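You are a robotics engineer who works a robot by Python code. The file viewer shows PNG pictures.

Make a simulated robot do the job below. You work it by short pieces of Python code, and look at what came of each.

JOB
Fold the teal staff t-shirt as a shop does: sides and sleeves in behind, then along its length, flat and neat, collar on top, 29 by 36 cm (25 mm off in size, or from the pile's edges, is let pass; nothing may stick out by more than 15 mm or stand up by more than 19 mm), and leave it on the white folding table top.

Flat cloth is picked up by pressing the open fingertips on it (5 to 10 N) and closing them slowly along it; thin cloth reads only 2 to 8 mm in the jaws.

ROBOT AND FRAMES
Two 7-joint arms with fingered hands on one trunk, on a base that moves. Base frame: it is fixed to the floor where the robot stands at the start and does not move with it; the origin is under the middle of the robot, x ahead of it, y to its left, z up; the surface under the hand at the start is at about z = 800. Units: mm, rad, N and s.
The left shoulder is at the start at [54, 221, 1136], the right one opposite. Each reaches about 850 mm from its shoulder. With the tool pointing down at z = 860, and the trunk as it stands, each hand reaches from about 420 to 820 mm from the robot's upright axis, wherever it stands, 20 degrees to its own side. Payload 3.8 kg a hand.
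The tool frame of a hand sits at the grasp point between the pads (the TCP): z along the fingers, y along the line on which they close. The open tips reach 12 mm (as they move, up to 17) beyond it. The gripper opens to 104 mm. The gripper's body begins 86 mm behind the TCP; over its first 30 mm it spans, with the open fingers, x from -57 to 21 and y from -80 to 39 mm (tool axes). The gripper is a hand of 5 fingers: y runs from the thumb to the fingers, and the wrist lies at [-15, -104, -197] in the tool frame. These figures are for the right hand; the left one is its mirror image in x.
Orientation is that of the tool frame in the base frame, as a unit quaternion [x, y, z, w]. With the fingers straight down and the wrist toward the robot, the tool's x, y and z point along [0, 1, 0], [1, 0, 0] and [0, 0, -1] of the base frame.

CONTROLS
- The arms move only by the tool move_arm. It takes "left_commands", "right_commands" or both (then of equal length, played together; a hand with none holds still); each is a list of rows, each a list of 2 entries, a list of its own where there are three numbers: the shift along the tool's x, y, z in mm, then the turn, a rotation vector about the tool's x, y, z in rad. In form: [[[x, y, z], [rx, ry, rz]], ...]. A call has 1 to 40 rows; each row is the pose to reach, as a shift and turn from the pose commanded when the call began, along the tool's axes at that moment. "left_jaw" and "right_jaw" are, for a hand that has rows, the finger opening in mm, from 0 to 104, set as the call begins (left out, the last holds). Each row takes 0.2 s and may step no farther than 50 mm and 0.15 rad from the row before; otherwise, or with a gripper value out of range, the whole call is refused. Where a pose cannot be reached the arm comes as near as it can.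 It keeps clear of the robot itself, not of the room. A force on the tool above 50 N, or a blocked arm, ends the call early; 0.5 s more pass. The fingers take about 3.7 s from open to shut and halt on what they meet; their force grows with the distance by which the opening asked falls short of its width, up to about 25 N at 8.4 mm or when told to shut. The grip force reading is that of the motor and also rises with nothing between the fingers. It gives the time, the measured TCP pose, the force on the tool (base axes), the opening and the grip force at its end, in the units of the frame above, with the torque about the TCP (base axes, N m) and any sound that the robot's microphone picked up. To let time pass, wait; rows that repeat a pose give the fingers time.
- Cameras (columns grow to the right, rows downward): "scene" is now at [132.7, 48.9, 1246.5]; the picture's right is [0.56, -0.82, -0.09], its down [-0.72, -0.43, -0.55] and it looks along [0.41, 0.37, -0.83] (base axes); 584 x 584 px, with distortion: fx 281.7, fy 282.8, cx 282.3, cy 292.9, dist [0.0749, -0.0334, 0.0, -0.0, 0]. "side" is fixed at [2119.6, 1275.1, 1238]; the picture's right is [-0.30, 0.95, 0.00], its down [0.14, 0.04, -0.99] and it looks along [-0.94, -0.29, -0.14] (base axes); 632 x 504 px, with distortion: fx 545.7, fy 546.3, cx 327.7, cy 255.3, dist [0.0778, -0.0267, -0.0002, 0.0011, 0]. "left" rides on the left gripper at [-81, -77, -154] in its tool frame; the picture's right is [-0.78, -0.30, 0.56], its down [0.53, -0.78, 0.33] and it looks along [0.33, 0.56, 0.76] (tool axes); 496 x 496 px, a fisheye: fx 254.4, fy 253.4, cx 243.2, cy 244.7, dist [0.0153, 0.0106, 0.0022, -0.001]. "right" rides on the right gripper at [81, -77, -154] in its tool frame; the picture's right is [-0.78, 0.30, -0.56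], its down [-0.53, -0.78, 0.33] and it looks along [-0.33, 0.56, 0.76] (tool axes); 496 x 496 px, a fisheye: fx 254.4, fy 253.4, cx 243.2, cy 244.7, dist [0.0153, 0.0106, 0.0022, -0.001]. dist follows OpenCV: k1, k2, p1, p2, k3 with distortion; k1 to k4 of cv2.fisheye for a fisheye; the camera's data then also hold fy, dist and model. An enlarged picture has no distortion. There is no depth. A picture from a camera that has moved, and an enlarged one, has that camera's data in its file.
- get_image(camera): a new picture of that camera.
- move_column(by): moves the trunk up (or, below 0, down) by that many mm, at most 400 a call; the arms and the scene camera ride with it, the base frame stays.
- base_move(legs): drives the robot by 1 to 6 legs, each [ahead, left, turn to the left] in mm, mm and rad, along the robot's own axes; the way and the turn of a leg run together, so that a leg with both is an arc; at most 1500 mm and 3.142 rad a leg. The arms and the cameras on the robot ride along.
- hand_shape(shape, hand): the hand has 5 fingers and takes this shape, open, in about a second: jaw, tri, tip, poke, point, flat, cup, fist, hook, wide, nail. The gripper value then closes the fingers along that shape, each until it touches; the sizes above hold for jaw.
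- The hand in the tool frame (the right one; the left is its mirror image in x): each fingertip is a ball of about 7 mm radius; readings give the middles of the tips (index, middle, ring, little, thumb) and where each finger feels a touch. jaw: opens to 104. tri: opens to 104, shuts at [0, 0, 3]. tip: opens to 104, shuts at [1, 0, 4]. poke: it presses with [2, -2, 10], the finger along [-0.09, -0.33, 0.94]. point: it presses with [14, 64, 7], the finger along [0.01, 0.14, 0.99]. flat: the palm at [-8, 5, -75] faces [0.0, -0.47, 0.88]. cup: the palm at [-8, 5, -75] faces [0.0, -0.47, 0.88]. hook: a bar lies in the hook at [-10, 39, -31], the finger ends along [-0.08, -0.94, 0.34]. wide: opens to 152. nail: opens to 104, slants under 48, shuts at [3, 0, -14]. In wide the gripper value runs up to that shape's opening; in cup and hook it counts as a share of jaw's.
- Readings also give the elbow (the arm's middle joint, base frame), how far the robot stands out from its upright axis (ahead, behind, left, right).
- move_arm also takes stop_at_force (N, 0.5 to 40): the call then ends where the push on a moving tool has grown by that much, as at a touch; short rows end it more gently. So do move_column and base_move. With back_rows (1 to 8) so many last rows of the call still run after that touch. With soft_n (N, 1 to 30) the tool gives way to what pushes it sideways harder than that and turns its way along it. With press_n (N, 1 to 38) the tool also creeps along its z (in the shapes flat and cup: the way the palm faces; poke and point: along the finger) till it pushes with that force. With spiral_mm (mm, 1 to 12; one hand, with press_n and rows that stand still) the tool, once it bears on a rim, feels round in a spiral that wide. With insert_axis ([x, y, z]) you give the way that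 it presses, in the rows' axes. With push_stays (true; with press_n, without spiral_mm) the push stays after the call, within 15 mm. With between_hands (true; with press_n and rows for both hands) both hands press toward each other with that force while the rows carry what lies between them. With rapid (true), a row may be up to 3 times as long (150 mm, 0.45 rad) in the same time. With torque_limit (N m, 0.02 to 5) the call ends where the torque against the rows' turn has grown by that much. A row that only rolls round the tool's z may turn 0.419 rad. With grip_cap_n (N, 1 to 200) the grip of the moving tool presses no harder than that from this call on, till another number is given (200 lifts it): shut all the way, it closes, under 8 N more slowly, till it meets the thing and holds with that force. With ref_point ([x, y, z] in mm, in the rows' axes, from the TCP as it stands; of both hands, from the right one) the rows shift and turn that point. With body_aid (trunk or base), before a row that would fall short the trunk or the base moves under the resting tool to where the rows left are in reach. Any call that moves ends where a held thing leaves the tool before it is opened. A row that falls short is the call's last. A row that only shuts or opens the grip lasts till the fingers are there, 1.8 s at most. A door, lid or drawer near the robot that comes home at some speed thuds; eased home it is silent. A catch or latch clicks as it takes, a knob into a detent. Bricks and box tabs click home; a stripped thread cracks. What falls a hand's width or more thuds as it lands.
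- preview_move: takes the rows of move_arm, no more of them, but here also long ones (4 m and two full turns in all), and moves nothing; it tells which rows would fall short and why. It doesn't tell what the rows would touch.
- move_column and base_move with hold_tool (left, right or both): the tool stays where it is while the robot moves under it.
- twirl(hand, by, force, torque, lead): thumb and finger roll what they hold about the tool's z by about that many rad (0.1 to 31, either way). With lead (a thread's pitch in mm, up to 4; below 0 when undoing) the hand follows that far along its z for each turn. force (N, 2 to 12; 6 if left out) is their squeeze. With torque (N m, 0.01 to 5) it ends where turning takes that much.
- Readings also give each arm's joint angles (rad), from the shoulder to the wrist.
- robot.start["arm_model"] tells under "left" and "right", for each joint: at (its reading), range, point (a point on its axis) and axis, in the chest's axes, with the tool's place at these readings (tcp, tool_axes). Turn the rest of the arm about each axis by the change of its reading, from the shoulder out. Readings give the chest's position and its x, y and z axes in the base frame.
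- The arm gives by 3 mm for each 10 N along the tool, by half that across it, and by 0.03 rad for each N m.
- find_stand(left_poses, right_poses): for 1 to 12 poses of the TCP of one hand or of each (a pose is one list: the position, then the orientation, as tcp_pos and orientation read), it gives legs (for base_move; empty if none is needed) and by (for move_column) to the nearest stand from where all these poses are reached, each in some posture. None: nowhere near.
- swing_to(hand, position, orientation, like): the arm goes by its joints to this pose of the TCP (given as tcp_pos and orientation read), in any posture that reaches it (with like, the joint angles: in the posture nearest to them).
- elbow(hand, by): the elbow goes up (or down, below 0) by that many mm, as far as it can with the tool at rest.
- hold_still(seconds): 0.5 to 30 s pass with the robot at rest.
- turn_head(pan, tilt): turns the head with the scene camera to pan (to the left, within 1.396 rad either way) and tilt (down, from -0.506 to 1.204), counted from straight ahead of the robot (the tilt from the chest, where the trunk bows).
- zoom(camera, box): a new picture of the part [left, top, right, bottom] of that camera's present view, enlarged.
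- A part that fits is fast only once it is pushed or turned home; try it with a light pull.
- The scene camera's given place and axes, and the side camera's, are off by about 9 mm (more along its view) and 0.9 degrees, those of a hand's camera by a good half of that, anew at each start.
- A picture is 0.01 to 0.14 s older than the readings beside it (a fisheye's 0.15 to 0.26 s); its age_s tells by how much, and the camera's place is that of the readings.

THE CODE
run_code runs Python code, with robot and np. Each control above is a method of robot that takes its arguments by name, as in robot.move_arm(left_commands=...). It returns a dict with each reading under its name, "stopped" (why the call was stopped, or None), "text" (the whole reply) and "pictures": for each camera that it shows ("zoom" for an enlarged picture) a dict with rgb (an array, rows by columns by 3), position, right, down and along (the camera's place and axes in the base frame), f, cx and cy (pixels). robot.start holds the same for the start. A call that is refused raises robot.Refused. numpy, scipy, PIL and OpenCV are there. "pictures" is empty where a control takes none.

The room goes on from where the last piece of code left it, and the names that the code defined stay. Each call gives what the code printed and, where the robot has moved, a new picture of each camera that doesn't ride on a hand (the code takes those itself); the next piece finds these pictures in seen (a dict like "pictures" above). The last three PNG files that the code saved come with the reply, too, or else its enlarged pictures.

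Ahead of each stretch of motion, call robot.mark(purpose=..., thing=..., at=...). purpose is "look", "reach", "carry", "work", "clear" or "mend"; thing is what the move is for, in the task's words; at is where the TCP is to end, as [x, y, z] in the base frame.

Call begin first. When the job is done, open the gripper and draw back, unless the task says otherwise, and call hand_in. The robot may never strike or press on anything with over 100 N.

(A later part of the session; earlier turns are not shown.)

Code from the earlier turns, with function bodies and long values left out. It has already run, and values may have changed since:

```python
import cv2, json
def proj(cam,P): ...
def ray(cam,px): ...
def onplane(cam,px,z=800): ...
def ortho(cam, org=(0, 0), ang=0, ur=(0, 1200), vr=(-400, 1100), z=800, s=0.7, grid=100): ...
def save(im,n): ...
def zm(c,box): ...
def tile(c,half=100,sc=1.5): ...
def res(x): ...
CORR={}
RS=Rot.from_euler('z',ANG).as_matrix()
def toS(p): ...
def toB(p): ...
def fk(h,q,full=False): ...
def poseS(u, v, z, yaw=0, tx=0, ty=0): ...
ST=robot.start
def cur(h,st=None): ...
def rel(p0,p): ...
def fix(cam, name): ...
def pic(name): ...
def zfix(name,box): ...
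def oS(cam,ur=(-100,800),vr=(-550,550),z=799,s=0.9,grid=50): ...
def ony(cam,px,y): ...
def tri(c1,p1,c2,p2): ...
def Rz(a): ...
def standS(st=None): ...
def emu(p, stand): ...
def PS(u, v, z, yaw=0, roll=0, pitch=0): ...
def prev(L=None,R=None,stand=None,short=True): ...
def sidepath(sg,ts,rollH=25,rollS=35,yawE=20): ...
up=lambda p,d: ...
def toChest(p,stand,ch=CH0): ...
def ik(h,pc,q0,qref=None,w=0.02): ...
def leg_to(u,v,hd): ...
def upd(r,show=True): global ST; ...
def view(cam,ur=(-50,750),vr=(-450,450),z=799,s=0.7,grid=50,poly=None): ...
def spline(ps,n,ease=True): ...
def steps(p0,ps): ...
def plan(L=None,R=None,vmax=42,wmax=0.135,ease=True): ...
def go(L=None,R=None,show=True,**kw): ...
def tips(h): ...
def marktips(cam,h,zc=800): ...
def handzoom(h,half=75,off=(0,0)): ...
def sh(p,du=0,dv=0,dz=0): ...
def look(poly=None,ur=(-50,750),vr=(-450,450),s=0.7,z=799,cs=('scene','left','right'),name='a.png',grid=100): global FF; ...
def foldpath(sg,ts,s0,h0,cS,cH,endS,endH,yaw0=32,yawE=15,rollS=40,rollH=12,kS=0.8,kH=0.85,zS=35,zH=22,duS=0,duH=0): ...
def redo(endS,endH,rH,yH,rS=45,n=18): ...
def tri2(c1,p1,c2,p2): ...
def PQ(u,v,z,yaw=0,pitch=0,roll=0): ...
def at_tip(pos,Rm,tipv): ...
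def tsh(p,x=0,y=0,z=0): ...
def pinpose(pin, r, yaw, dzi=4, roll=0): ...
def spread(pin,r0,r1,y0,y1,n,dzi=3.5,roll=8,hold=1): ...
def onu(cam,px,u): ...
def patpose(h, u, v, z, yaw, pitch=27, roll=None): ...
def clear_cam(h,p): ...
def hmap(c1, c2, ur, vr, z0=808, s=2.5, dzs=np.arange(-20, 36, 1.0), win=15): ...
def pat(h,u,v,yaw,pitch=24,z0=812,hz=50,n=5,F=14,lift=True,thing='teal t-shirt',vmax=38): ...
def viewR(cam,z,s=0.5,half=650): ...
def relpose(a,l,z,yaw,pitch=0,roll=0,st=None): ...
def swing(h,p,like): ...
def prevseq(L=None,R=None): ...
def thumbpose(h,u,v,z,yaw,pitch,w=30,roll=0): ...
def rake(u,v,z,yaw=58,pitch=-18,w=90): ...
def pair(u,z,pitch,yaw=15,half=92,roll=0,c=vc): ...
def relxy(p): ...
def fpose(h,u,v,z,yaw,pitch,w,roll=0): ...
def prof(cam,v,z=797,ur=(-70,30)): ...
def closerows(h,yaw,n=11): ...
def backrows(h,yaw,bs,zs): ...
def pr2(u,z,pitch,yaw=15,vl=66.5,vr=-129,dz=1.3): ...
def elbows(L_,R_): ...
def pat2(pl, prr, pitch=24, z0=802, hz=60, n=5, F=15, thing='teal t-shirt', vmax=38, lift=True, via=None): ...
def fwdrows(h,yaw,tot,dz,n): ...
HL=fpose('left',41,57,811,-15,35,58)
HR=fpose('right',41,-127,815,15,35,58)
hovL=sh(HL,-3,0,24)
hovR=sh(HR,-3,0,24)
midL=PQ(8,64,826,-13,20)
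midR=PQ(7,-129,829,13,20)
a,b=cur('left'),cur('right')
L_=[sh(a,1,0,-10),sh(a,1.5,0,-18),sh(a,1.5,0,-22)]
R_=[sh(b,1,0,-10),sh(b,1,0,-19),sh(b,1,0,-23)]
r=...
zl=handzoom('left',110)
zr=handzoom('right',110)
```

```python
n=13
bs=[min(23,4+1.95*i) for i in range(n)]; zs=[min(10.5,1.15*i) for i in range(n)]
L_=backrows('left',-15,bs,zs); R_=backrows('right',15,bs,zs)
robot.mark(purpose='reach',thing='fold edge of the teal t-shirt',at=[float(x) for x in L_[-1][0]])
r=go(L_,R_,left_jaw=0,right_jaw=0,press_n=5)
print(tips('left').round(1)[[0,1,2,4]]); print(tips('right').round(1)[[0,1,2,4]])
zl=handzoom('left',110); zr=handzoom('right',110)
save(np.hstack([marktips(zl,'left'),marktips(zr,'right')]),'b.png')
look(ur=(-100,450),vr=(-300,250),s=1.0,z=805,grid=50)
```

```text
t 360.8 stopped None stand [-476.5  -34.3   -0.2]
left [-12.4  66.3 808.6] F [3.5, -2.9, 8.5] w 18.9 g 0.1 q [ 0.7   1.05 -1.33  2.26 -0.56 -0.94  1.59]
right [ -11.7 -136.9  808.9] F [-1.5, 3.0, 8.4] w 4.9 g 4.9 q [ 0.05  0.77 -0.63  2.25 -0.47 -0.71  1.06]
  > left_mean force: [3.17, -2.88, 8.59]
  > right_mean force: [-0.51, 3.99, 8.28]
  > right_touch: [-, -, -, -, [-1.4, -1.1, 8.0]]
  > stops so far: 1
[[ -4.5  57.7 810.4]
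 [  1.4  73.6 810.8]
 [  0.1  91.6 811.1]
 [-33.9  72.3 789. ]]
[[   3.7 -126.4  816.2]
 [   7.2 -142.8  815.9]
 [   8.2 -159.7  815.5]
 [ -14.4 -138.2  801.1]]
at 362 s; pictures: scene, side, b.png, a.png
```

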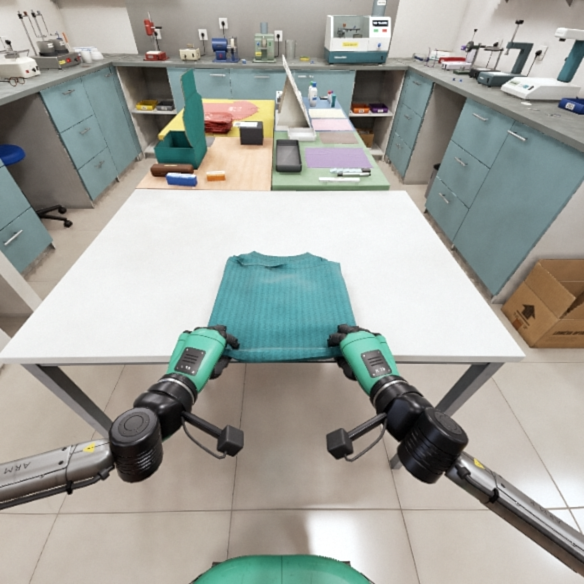

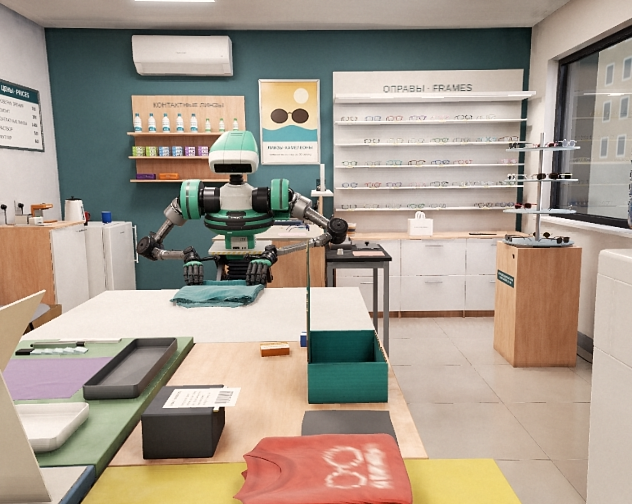

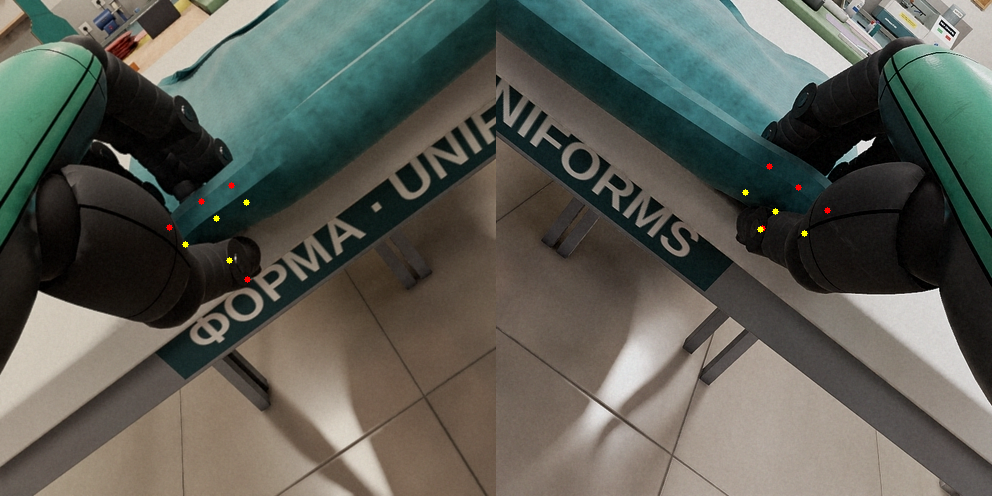

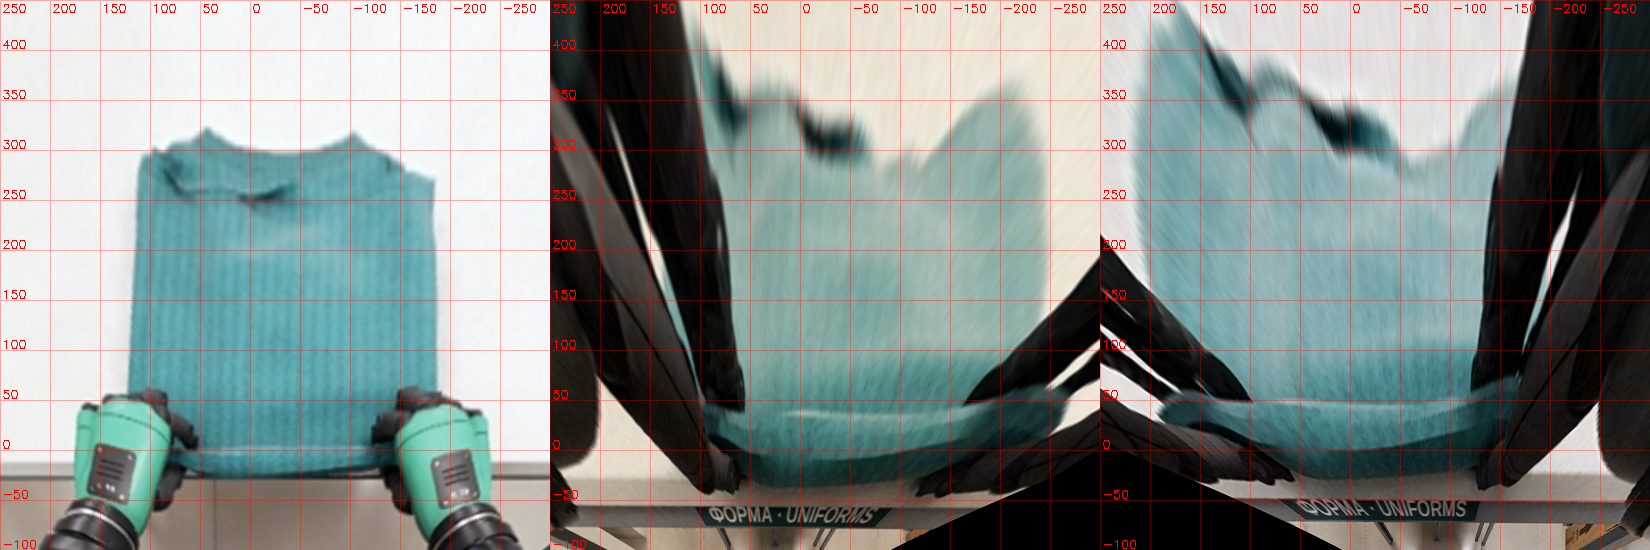

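```python
r=robot.get_image(camera='left'); print(r['text'][:1500])
r=robot.preview_move(left_commands=[[[0,0,0],[0,0,0]]],right_commands=[[[0,0,0],[0,0,0]]]); print(r['text'][:1500])
zl=handzoom('left',60,(0,5)); zr=handzoom('right',60,(0,5))
save(np.hstack([zl['rgb'],zr['rgb']]),'b.png')
```

```text
taken
every row is in reach
left fingertips at the last pose, as now bent (base frame): [[177.0, 324.0, 804.0], [177.0, 348.0, 805.0], [170.0, 364.0, 806.0], [160.0, 378.0, 815.0], [160.0, 332.0, 795.0]]
right fingertips at the last pose, as now bent (base frame): [[245.0, 156.0, 810.0], [254.0, 142.0, 811.0], [259.0, 125.0, 811.0], [260.0, 107.0, 820.0], [232.0, 140.0, 797.0]]
at 362 s; pictures: scene, side, b.png
```

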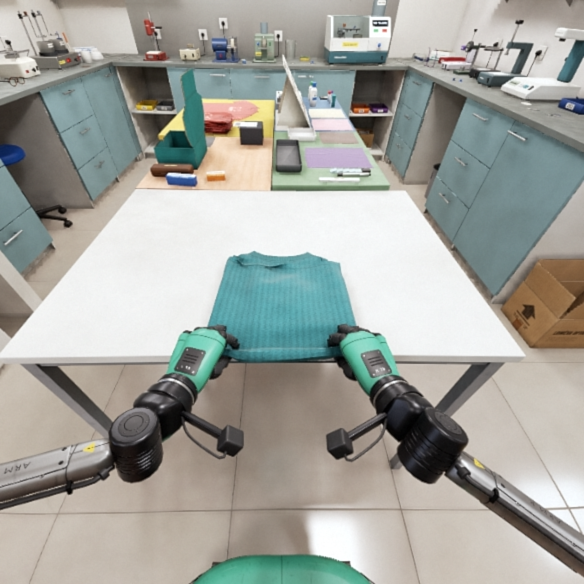

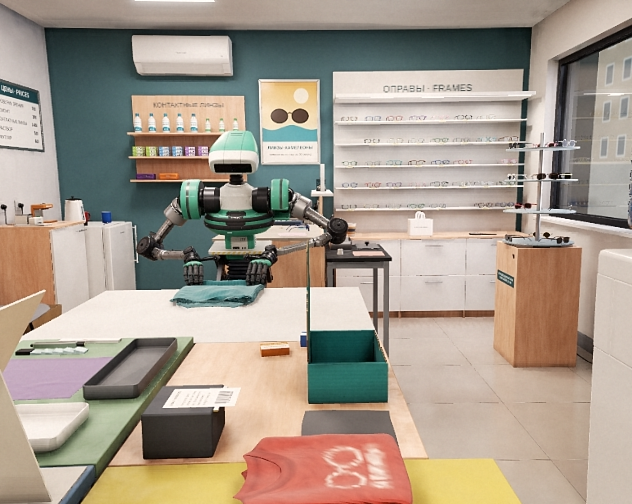

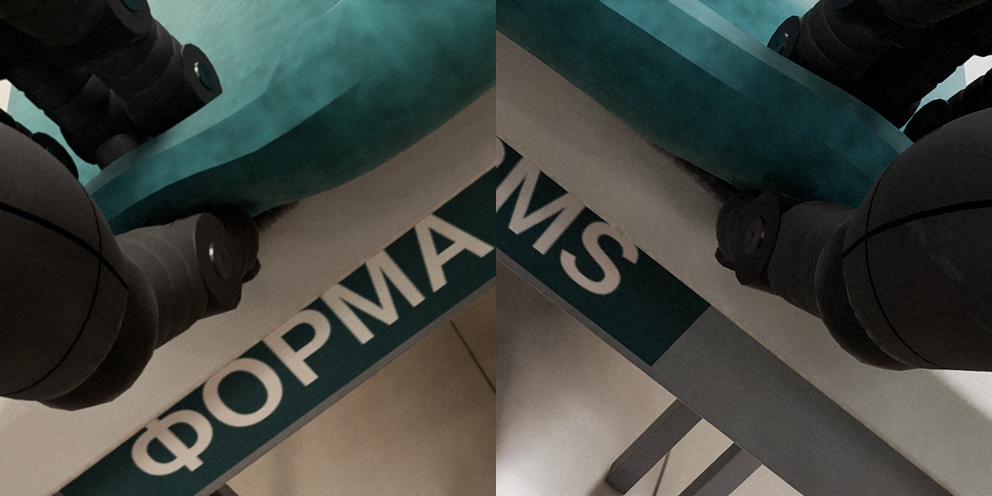

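```python
a,b=cur('left'),cur('right')
L_=[sh(a,-2,0.5,1),sh(a,-3,0.5,3),sh(a,-3,0.5,7),sh(a,-2,0,14),sh(a,0,-1,24),sh(a,4,-2,36)]
R_=[sh(b,-2,-0.5,1),sh(b,-4,-1,3),sh(b,-4,-1,7),sh(b,-3,0,14),sh(b,-1,1,25),sh(b,3,2,38)]
robot.mark(purpose='carry',thing='teal t-shirt',at=[float(x) for x in L_[-1][0]])
r=go(L_,R_)
print(tips('left').round(1)[[0,1,2,4]]); print(tips('right').round(1)[[0,1,2,4]])
print(r['left_fingertips'],r['right_fingertips'])
zl=handzoom('left',80); zr=handzoom('right',80)
save(np.hstack([marktips(zl,'left'),marktips(zr,'right')]),'b.png')
save(np.hstack([pic('left')['rgb'],pic('right')['rgb']]),'a.png')
```

```text
t 363.8 stopped None stand [-476.5  -34.3   -0.2]
left [ -8.7  66.  838.7] F [0.0, -0.8, 0.0] w 0.3 g 25.5 q [ 0.75  1.07 -1.29  2.33 -0.43 -0.97  1.51]
right [  -7.9 -135.8  841.9] F [-0.6, 1.4, -0.6] w 4.5 g 15.7 q [ 0.12  0.8  -0.62  2.33 -0.34 -0.8   0.99]
  > stops so far: 1
[[ -4.   50.4 840.6]
 [  2.7  75.8 840.6]
 [ -0.1  91.8 839.9]
 [-16.9  62.1 831. ]]
[[   6.2 -126.   846.3]
 [   9.7 -142.2  847.6]
 [   8.6 -160.4  849.5]
 [  -8.6 -135.7  837.8]]
[[-13.8, 8.1, 3.3], [12.4, 8.0, 3.2], [27.2, 2.0, -0.1], [42.1, 2.3, -12.3], [-5.9, -10.1, 2.4]] [[5.8, 15.8, 5.6], [-10.7, 15.8, 4.2], [-28.1, 12.1, -0.6], [-42.2, 11.2, -11.3], [0.3, -2.9, 3.0]]
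at 364 s; pictures: scene, side, b.png, a.png
```

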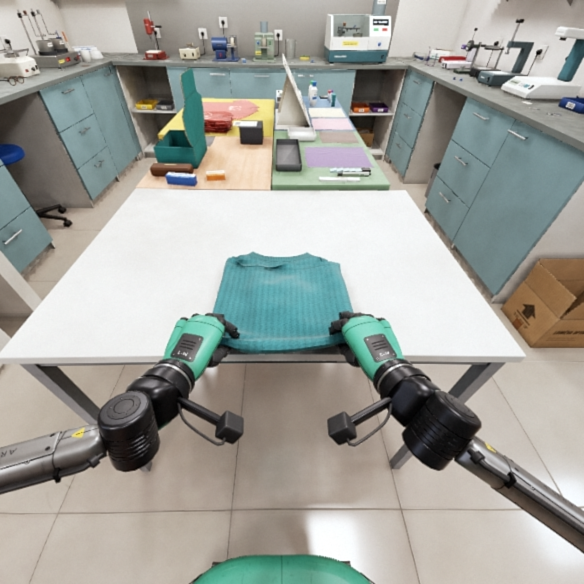

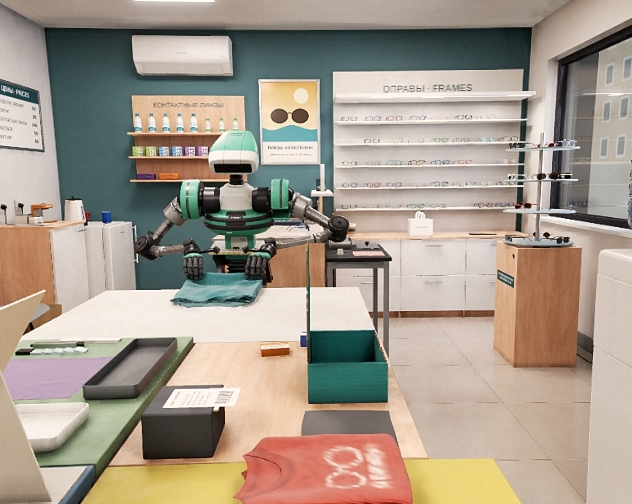

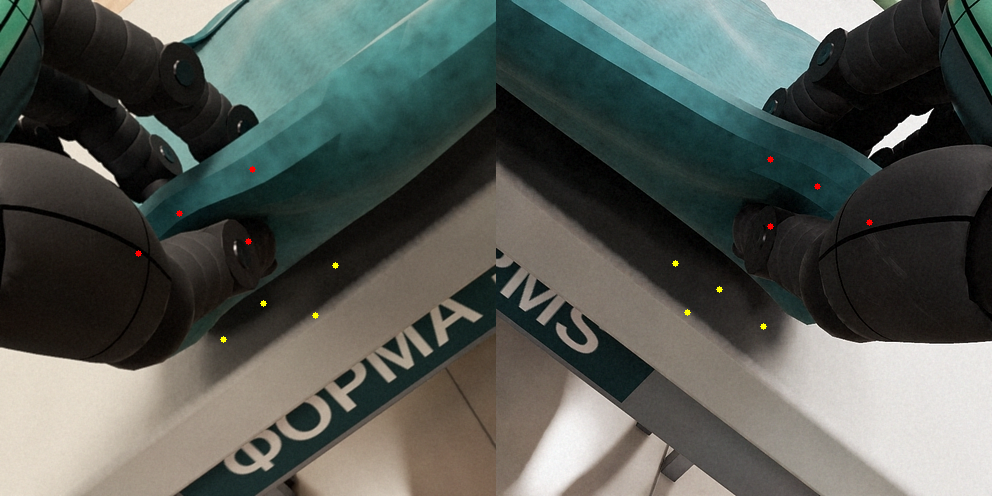

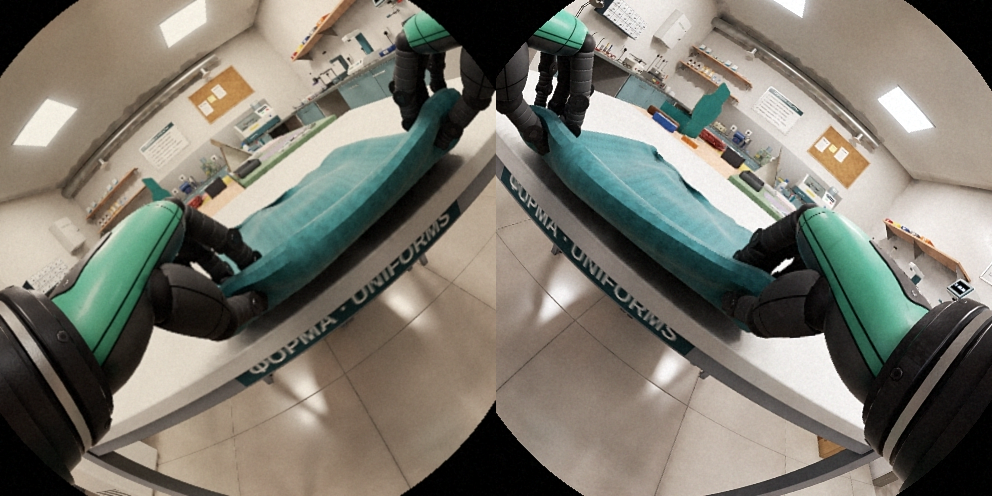

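```python
def pr3(u,z,pitch,du=0,dz=0,vl=63.5,vr=-132.5,yaw=15): return PQ(u+du/2,vl,z+dz/2,-yaw,pitch,0),PQ(u-du/2,vr,z-dz/2,yaw,pitch,0)
W=[pr3(5,900,27,0,-2),pr3(35,990,14,3,2),pr3(75,1085,4,6,5),pr3(110,1178,0,7,7)]
L_,R_=plan(L=[w[0] for w in W],R=[w[1] for w in W],vmax=30)
print(len(L_),prev(L_,R_)); elbows(L_[::3],R_[::3])
s0=tuple(standS()); s1=(-287,-34.3,0)
W2=[pr3(110,1178,0,7,7),pr3(165,1130,0,8,6),pr3(285,1035,0,12,3),pr3(400,915,0,16,-2),pr3(465,828,0,18,-5)]
print(prevseq([(w[0],s0) for w in W]+[(w[0],s1) for w in W2],[(w[1],s0) for w in W]+[(w[1],s1) for w in W2]))
```

```text
16 every row is in reach
left elbow z [1010. 1034. 1064. 1102. 1144. 1176.]
right elbow z [ 921.  929.  955. 1013. 1074. 1116.]
every row is in reach
at 364 s; pictures: scene, side
```

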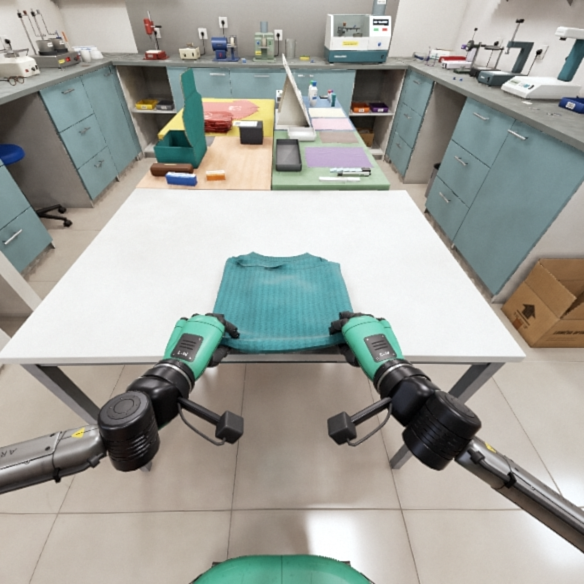

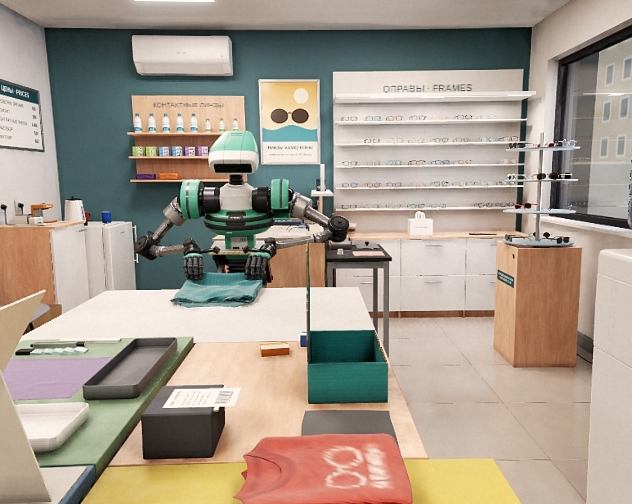

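```python
L_,R_=plan(L=[w[0] for w in W],R=[w[1] for w in W],vmax=24)
robot.mark(purpose='carry',thing='teal t-shirt (turning it collar side up)',at=[float(x) for x in L_[-1][0]])
r=go(L_,R_)
print(r['left_fingertips'],r['right_fingertips'],ST['left_elbow'],ST['right_elbow'])
zs=zm('side',[140,170,320,330])
save(zs['rgb'],'b.png')
save(np.hstack([pic('left')['rgb'],pic('right')['rgb']]),'a.png')
```

```text
t 368.5 stopped None stand [-476.5  -34.3   -0.2]
left [ 112.9   62.6 1181.7] F [0.1, -0.2, -0.5] w 0.0 g 25.3 q [ 1.82  0.49 -0.95  1.44  1.15 -1.7   0.55]
right [ 106.3 -134.4 1174.3] F [-0.6, 0.9, -1.1] w 4.5 g 25.3 q [ 1.63  0.37 -0.67  1.48  0.92 -1.86  0.46]
  > stops so far: 1
[[-13.9, 6.8, 5.0], [12.4, 8.0, 3.2], [26.9, 1.0, -0.4], [42.1, 2.3, -12.3], [-5.9, -10.1, 2.4]] [[4.8, 15.6, 5.5], [-10.8, 14.7, 2.9], [-28.0, 8.6, 0.5], [-42.2, 11.2, -11.3], [-0.7, -2.8, 3.1]] [-43.0, 512.2, 1175.2] [174.9, -96.2, 1129.9]
at 370 s; pictures: scene, side, b.png, a.png
```

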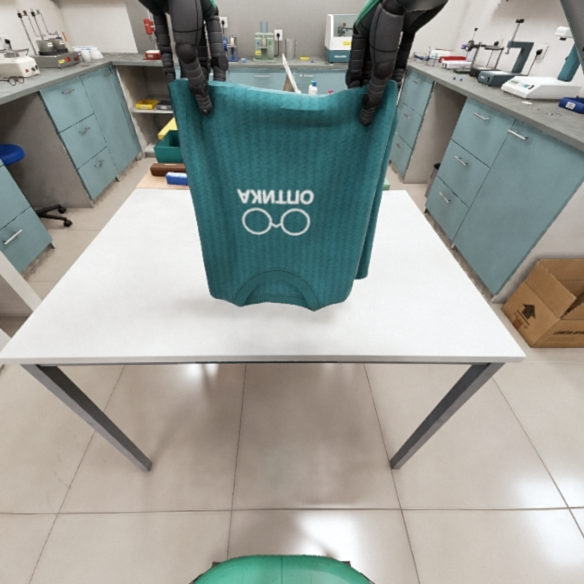

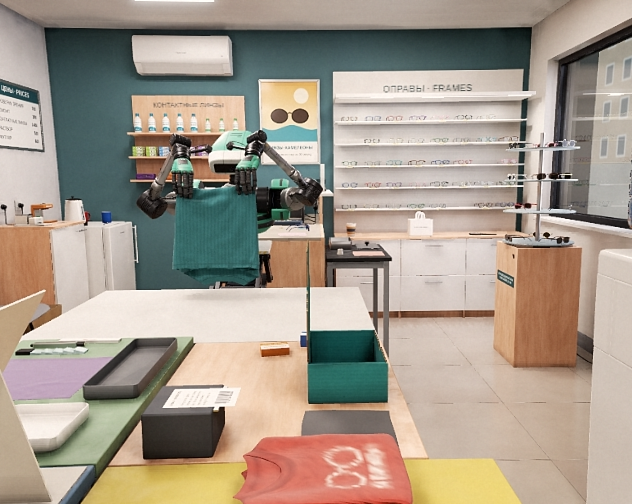

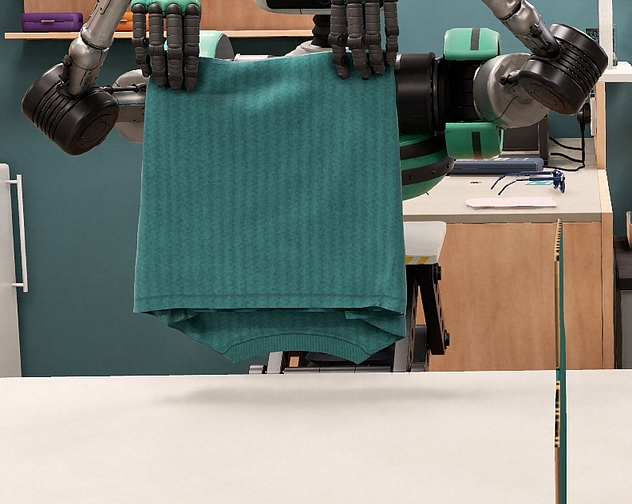

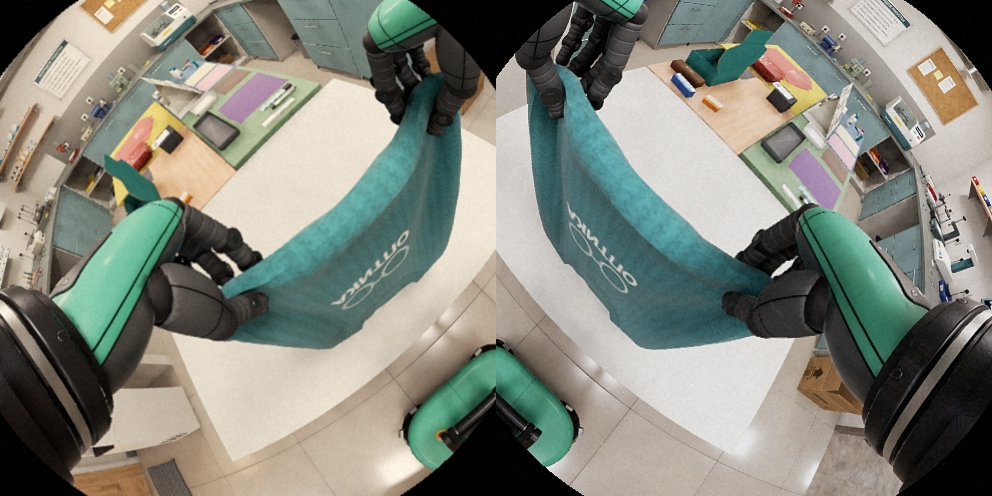

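```python
def vview(cam,u,vr=(-230,160),zr=(780,1240),s=1.6,grid=20):
    v=np.arange(vr[1],vr[0],-1/s); z=np.arange(zr[1],zr[0],-1/s); V,Z=np.meshgrid(v,z)
    P=np.stack([np.full_like(V,u),V,Z],-1); o=toB([0,0,0]); PB=P@RS.T+o
    q=proj(cam,PB).astype(np.float32)
    im=cv2.remap(np.ascontiguousarray(cam['rgb']),q[...,0],q[...,1],cv2.INTER_CUBIC)
    ov=im.copy()
    for g in range(-400,400,grid):
        x=int(round((vr[1]-g)*s))
        if 0<=x<im.shape[1]:
            cv2.line(ov,(x,0),(x,im.shape[0]),(255,0,0),1)
    for g in range(700,1400,grid):
        y=int(round((zr[1]-g)*s))
        if 0<=y<im.shape[0]: cv2.line(ov,(0,y),(im.shape[1],y),(255,0,0),1)
    im=cv2.addWeighted(im,0.75,ov,0.25,0)
    for g in range(-400,400,grid*2): cv2.putText(im,str(g),(int((vr[1]-g)*s)+2,12),0,0.38,(255,255,0),1)
    for g in range(700,1400,grid*2): cv2.putText(im,str(g),(2,int((zr[1]-g)*s)-2),0,0.38,(255,255,0),1)
    return im
zsc=zfix('scene',[140,50,430,340])
zsd=zm('side',[140,170,320,330])
print(CORR.keys())
try: zsd=zfix('side',[140,170,320,330])
except Exception as e: print(e)
save(np.hstack([vview(zsc,112),vview(zsd,125)]),'a.png')
save(zsc['rgb'],'b.png')
print(tips('left').round(1)[[0,1,2,4]]); print(tips('right').round(1)[[0,1,2,4]])
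```

```text
dict_keys(['scene', 'left', 'right', 'side'])
[[ 115.9   47.4 1176.8]
 [ 123.8   72.5 1178.6]
 [ 120.8   88.4 1182.1]
 [ 101.6   59.6 1179.2]]
[[ 120.2 -125.6 1169. ]
 [ 123.3 -141.  1171.5]
 [ 121.9 -159.2 1173.7]
 [ 103.8 -135.8 1171.2]]
at 374 s; pictures: a.png, b.png
```

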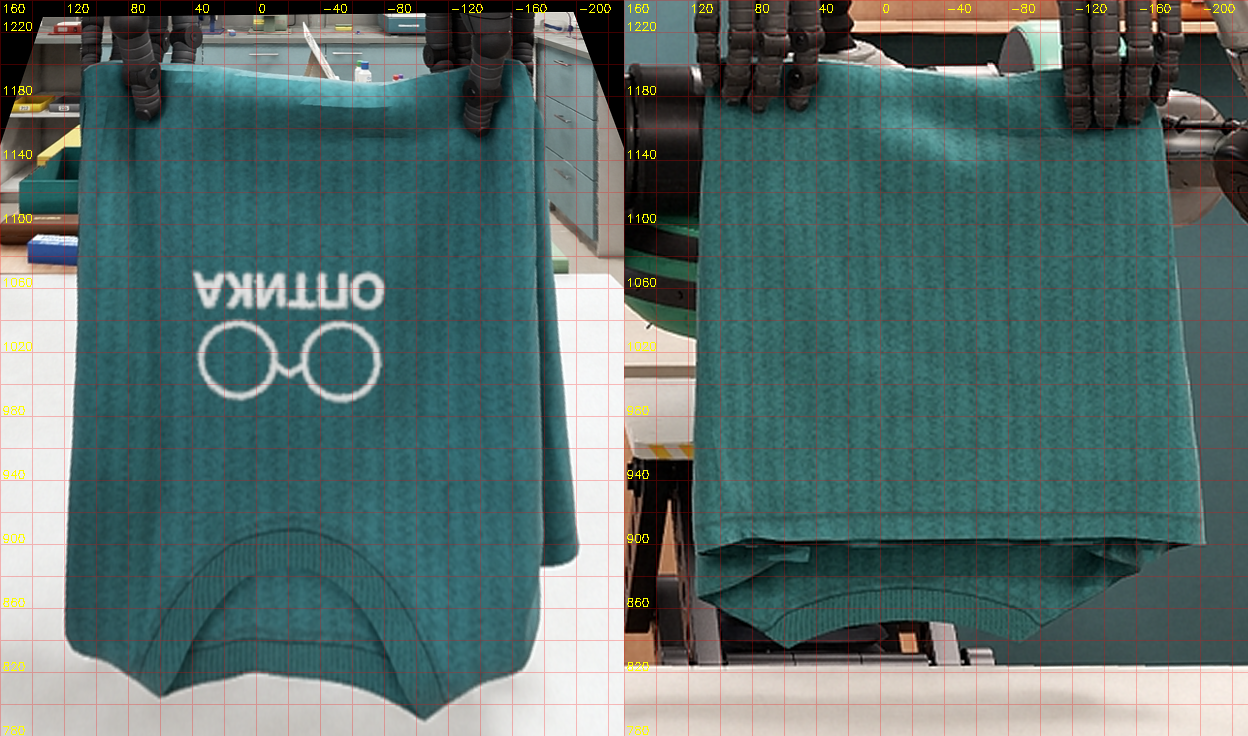

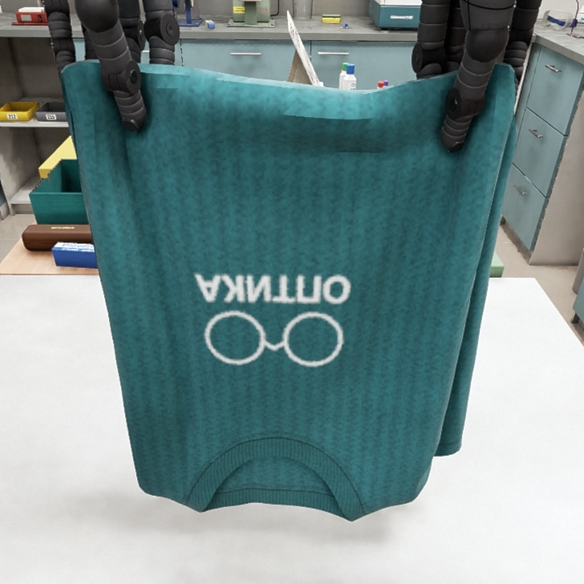

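```python
for n_,p1,p2 in (('hemR',(460,452),(133,312)),('tipL',(202,511),(360,364)),('tipR',(353,520),(235,364)),('shL',(143,492),(405,337)),('shR',(415,498),(168,327)),('foldL',(65,65),(397,52)),('foldR',(510,66),(147,58))):
    print(n_,tri2(zsc,p1,zsd,p2))
z2=zfix('side',[165,250,275,300])
save(cv2.resize(z2['rgb'],None,fx=2,fy=2,interpolation=cv2.INTER_CUBIC),'a.png')
cl=pic('left'); cr=pic('right')
z3=zfix('left',[200,220,470,370]); z4=zfix('right',[20,220,290,370])
save(np.hstack([z3['rgb'],z4['rgb']]),'b.png')
```

```text
hemR (array([ 109.5, -204.5,  895.5]), np.float64(6.7))
tipL (array([ 91.9,  55.2, 827.3]), np.float64(2.3))
tipR (array([ 78.8, -98.2, 827.4]), np.float64(4.5))
shL (array([ 88.1, 109.8, 858.8]), np.float64(2.0))
shR (array([  76.3, -165.7,  868.8]), np.float64(20.1))
foldL (array([ 135.4,  113.4, 1198.3]), np.float64(6.0))
foldR (array([ 132.7, -171.3, 1197.4]), np.float64(2.4))
at 378 s; pictures: a.png, b.png
```

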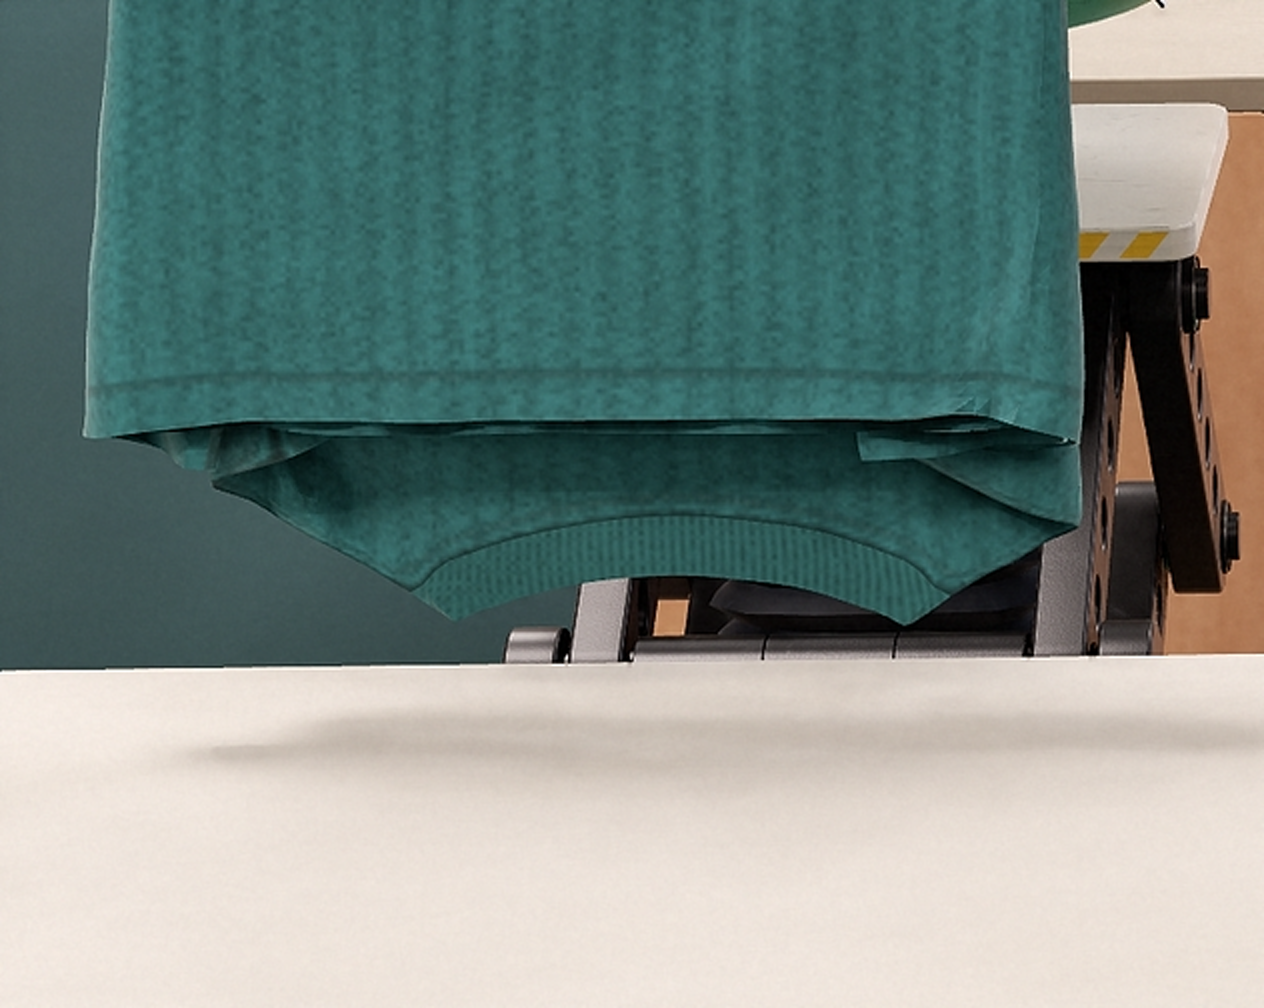

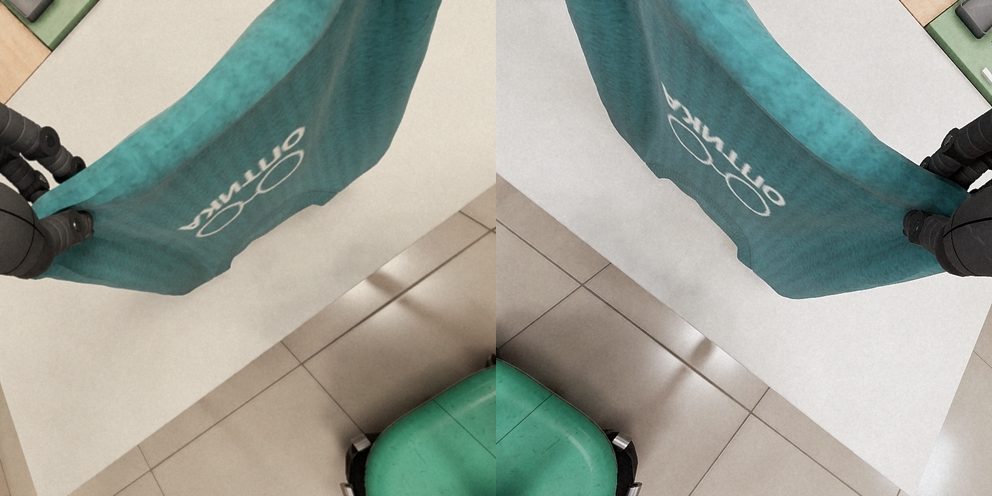

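```python
robot.mark(purpose='carry',thing='teal t-shirt (turning it collar side up)',at=[float(x) for x in pr3(457,828,0)[0][0]])
r=upd(robot.base_move(legs=[leg_to(-293,-34.3,0)],hold_tool='both'))
print(r['text'][:300])
print(ST['left_elbow'],ST['right_elbow'],ST['chest position'])
W2=[pr3(128,1148,0,7,7),pr3(215,1080,0,9,5),pr3(292,1013,0,12,2),pr3(380,917,0,15,-2),pr3(452,834,0,17,-5)]
L_,R_=plan(L=[w[0] for w in W2],R=[w[1] for w in W2],vmax=26)
print(len(L_),prev(L_,R_)); elbows(L_[::3],R_[::3])
save(zm('side',[140,170,320,330])['rgb'],'b.png')
```

```text
t 382.1 stopped None stand [-293.7  -30.5   -0.2]
left [ 113.1   62.4 1181.8] F [0.1, -0.2, -0.3] w 0.0 g 25.1 q [ 1.79  0.69 -0.8   2.09  1.41 -1.96  0.99]
right [ 106.3 -134.3 1174.2] F [-0.1, 0.8, -0.8] w 4.5 g 25.2 q [ 1.7   0.66 -0.71  2.13  1.38 -2.01  0.99]
time: 382.1
left_tcp_pos: [287.4, 371.3, 1181.8]
left_orientation: [0.682, 0.731, 0.001, -0.001]
left_force: [0.1, -0.2, -0.3]
left_moment: [-0.01, 0.01, 0.02]
left_gripper_width: 0.0
left_finger_force: 25.1
left_shape: jaw
left_fingertips: [[-13.9, 6.8, 5.0], [12.4, 8.0, 3.2], [26.9, 1.0, -0.4], [4
[84.2, 612.1, 1169.0] [338.0, -121.0, 1148.8] [-52.1, 153.6, 1139.6]
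25 every row is in reach
left elbow z [1165. 1145. 1126. 1108. 1090. 1073. 1061. 1057. 1065.]
right elbow z [1144. 1126. 1108. 1090. 1073. 1058. 1048. 1044. 1047.]
at 382 s; pictures: scene, side, b.png
```

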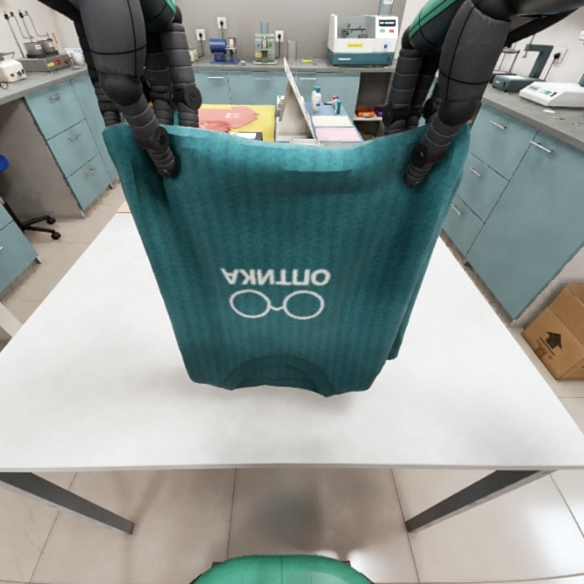

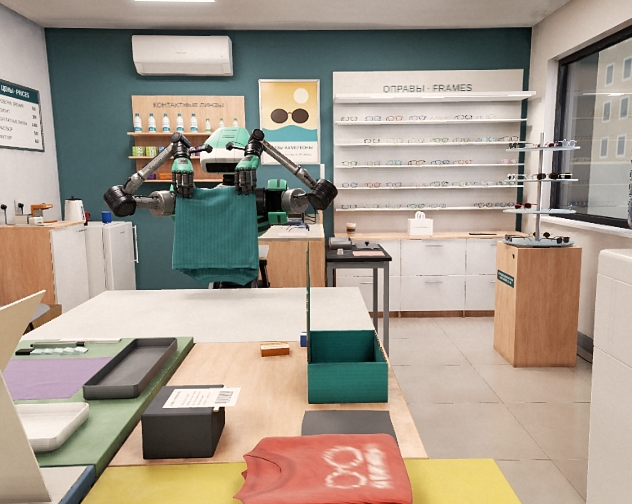

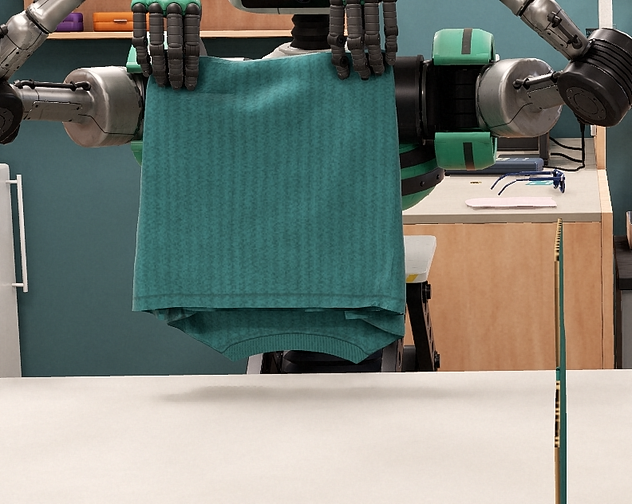

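```python
LL,RR=L_,R_
k=[i for i,p in enumerate(LL) if p[0][2]<1005][0]
print(k,toS(LL[k][0]))
r=go(LL[:k+1],RR[:k+1])
save(zm('side',[120,200,300,344])['rgb'],'b.png')
save(np.hstack([pic('left')['rgb'],pic('right')['rgb']]),'a.png')
```

```text
13 [322.68  63.5  988.78]
t 385.7 stopped None stand [-293.8  -30.4   -0.2]
left [322.7  63.5 988.4] F [0.1, -0.4, 0.6] w 0.0 g 24.9 q [ 1.53  0.63 -1.16  1.6   1.03 -1.35  0.64]
right [ 309.3 -132.4  988.1] F [-0.5, 0.3, -0.4] w 4.5 g 25.2 q [ 1.5   0.65 -1.14  1.66  1.02 -1.37  0.66]
  > stops so far: 1
at 386 s; pictures: scene, side, b.png, a.png
```

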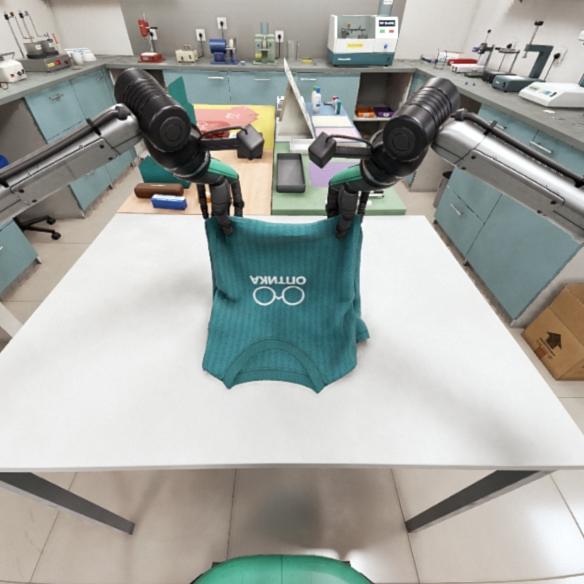

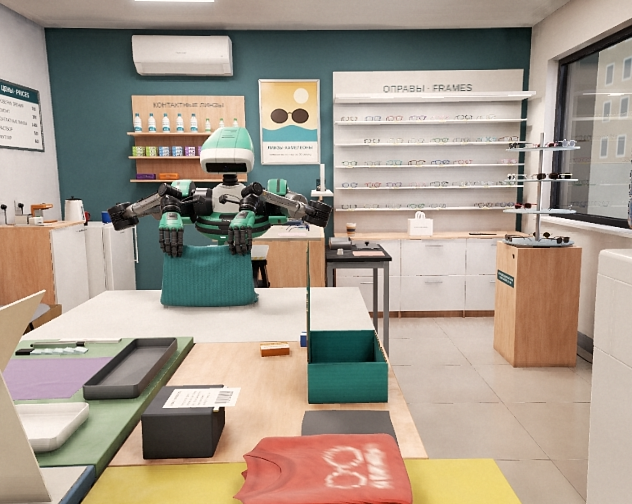

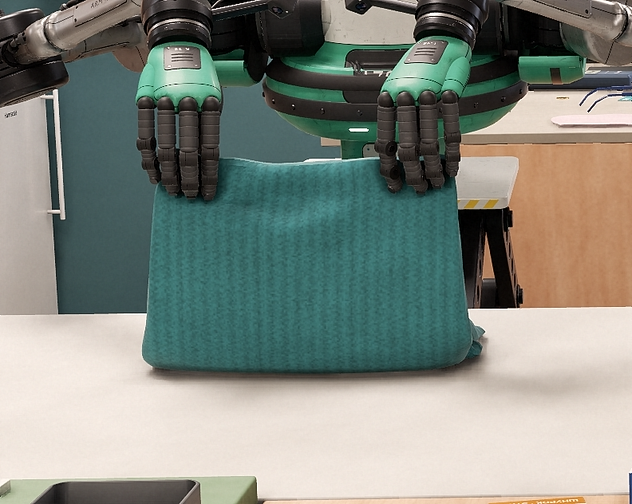

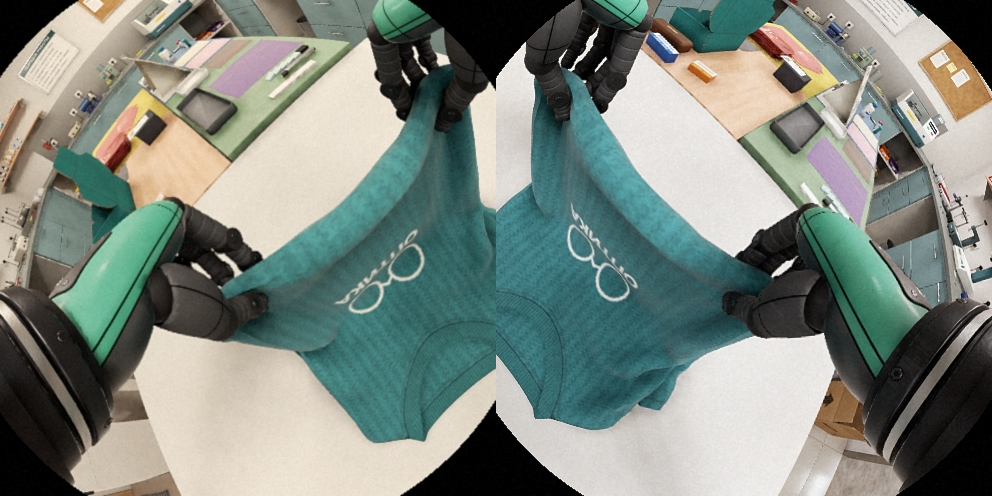

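```python
zsc=zfix('scene',[180,200,400,420])
save(np.hstack([view(zsc,(50,400),(-260,180),805,1.6,20)]),'a.png')
z4=zfix('right',[90,290,260,460])
save(np.hstack([cv2.resize(zsc['rgb'],(584,584)),cv2.resize(z4['rgb'],(584,584))]),'b.png')
```

```text
at 386 s; pictures: a.png, b.png
```

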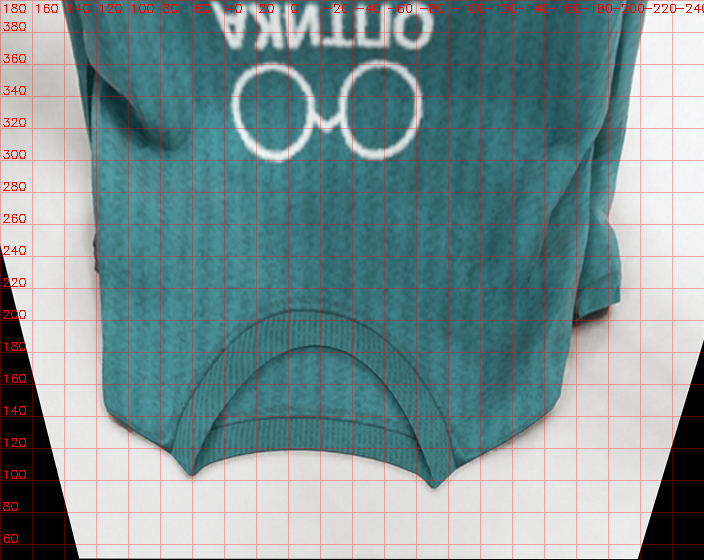

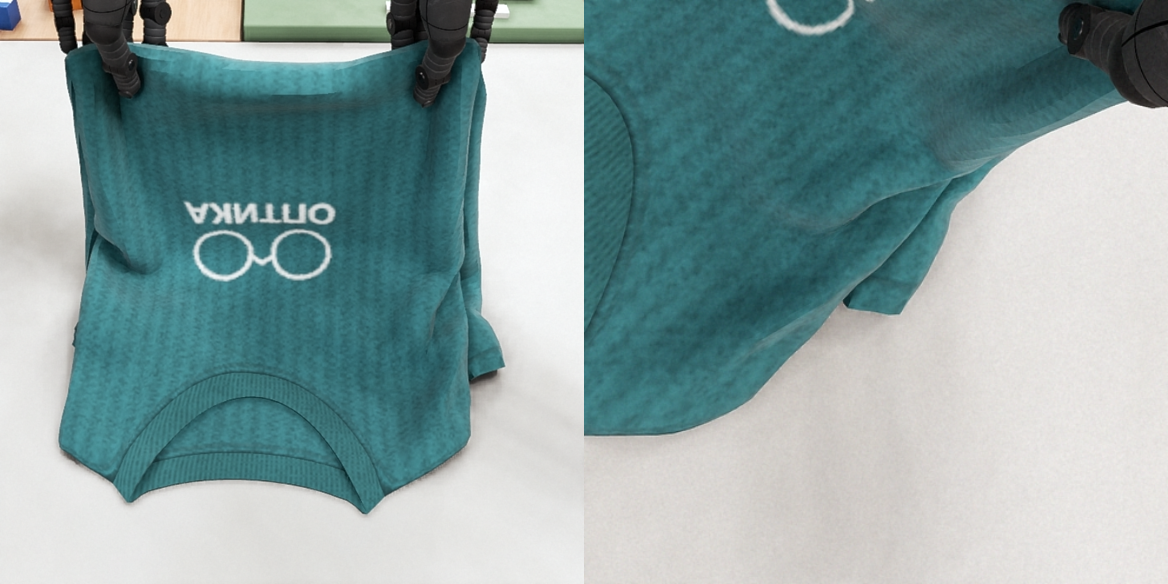

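```python
W2=[pr3(380,917,0,15,-2),pr3(447,834,0,16,-5)]
L_,R_=plan(L=[w[0] for w in W2],R=[w[1] for w in W2],vmax=26)
r=go(L_,R_)
zsc=zfix('scene',[180,190,400,410])
save(view(zsc,(60,520),(-260,180),808,1.6,20),'a.png')
save(np.hstack([pic('left')['rgb'],pic('right')['rgb']]),'b.png')
save(zm('side',[130,240,290,340])['rgb'],'c.png')
```

```text
t 389.1 stopped None stand [-293.8  -30.4   -0.2]
left [456.   63.6 832.5] F [0.0, -0.1, 1.0] w 0.0 g 24.9 q [ 1.44  0.15 -1.17  0.57  1.03 -0.87  0.15]
right [ 440.  -132.8  838. ] F [-0.3, 1.1, -0.4] w 4.5 g 25.4 q [ 1.4   0.25 -1.18  0.78  0.97 -0.92  0.27]
  > stops so far: 1
at 389 s; pictures: scene, side, a.png, b.png, c.png
```

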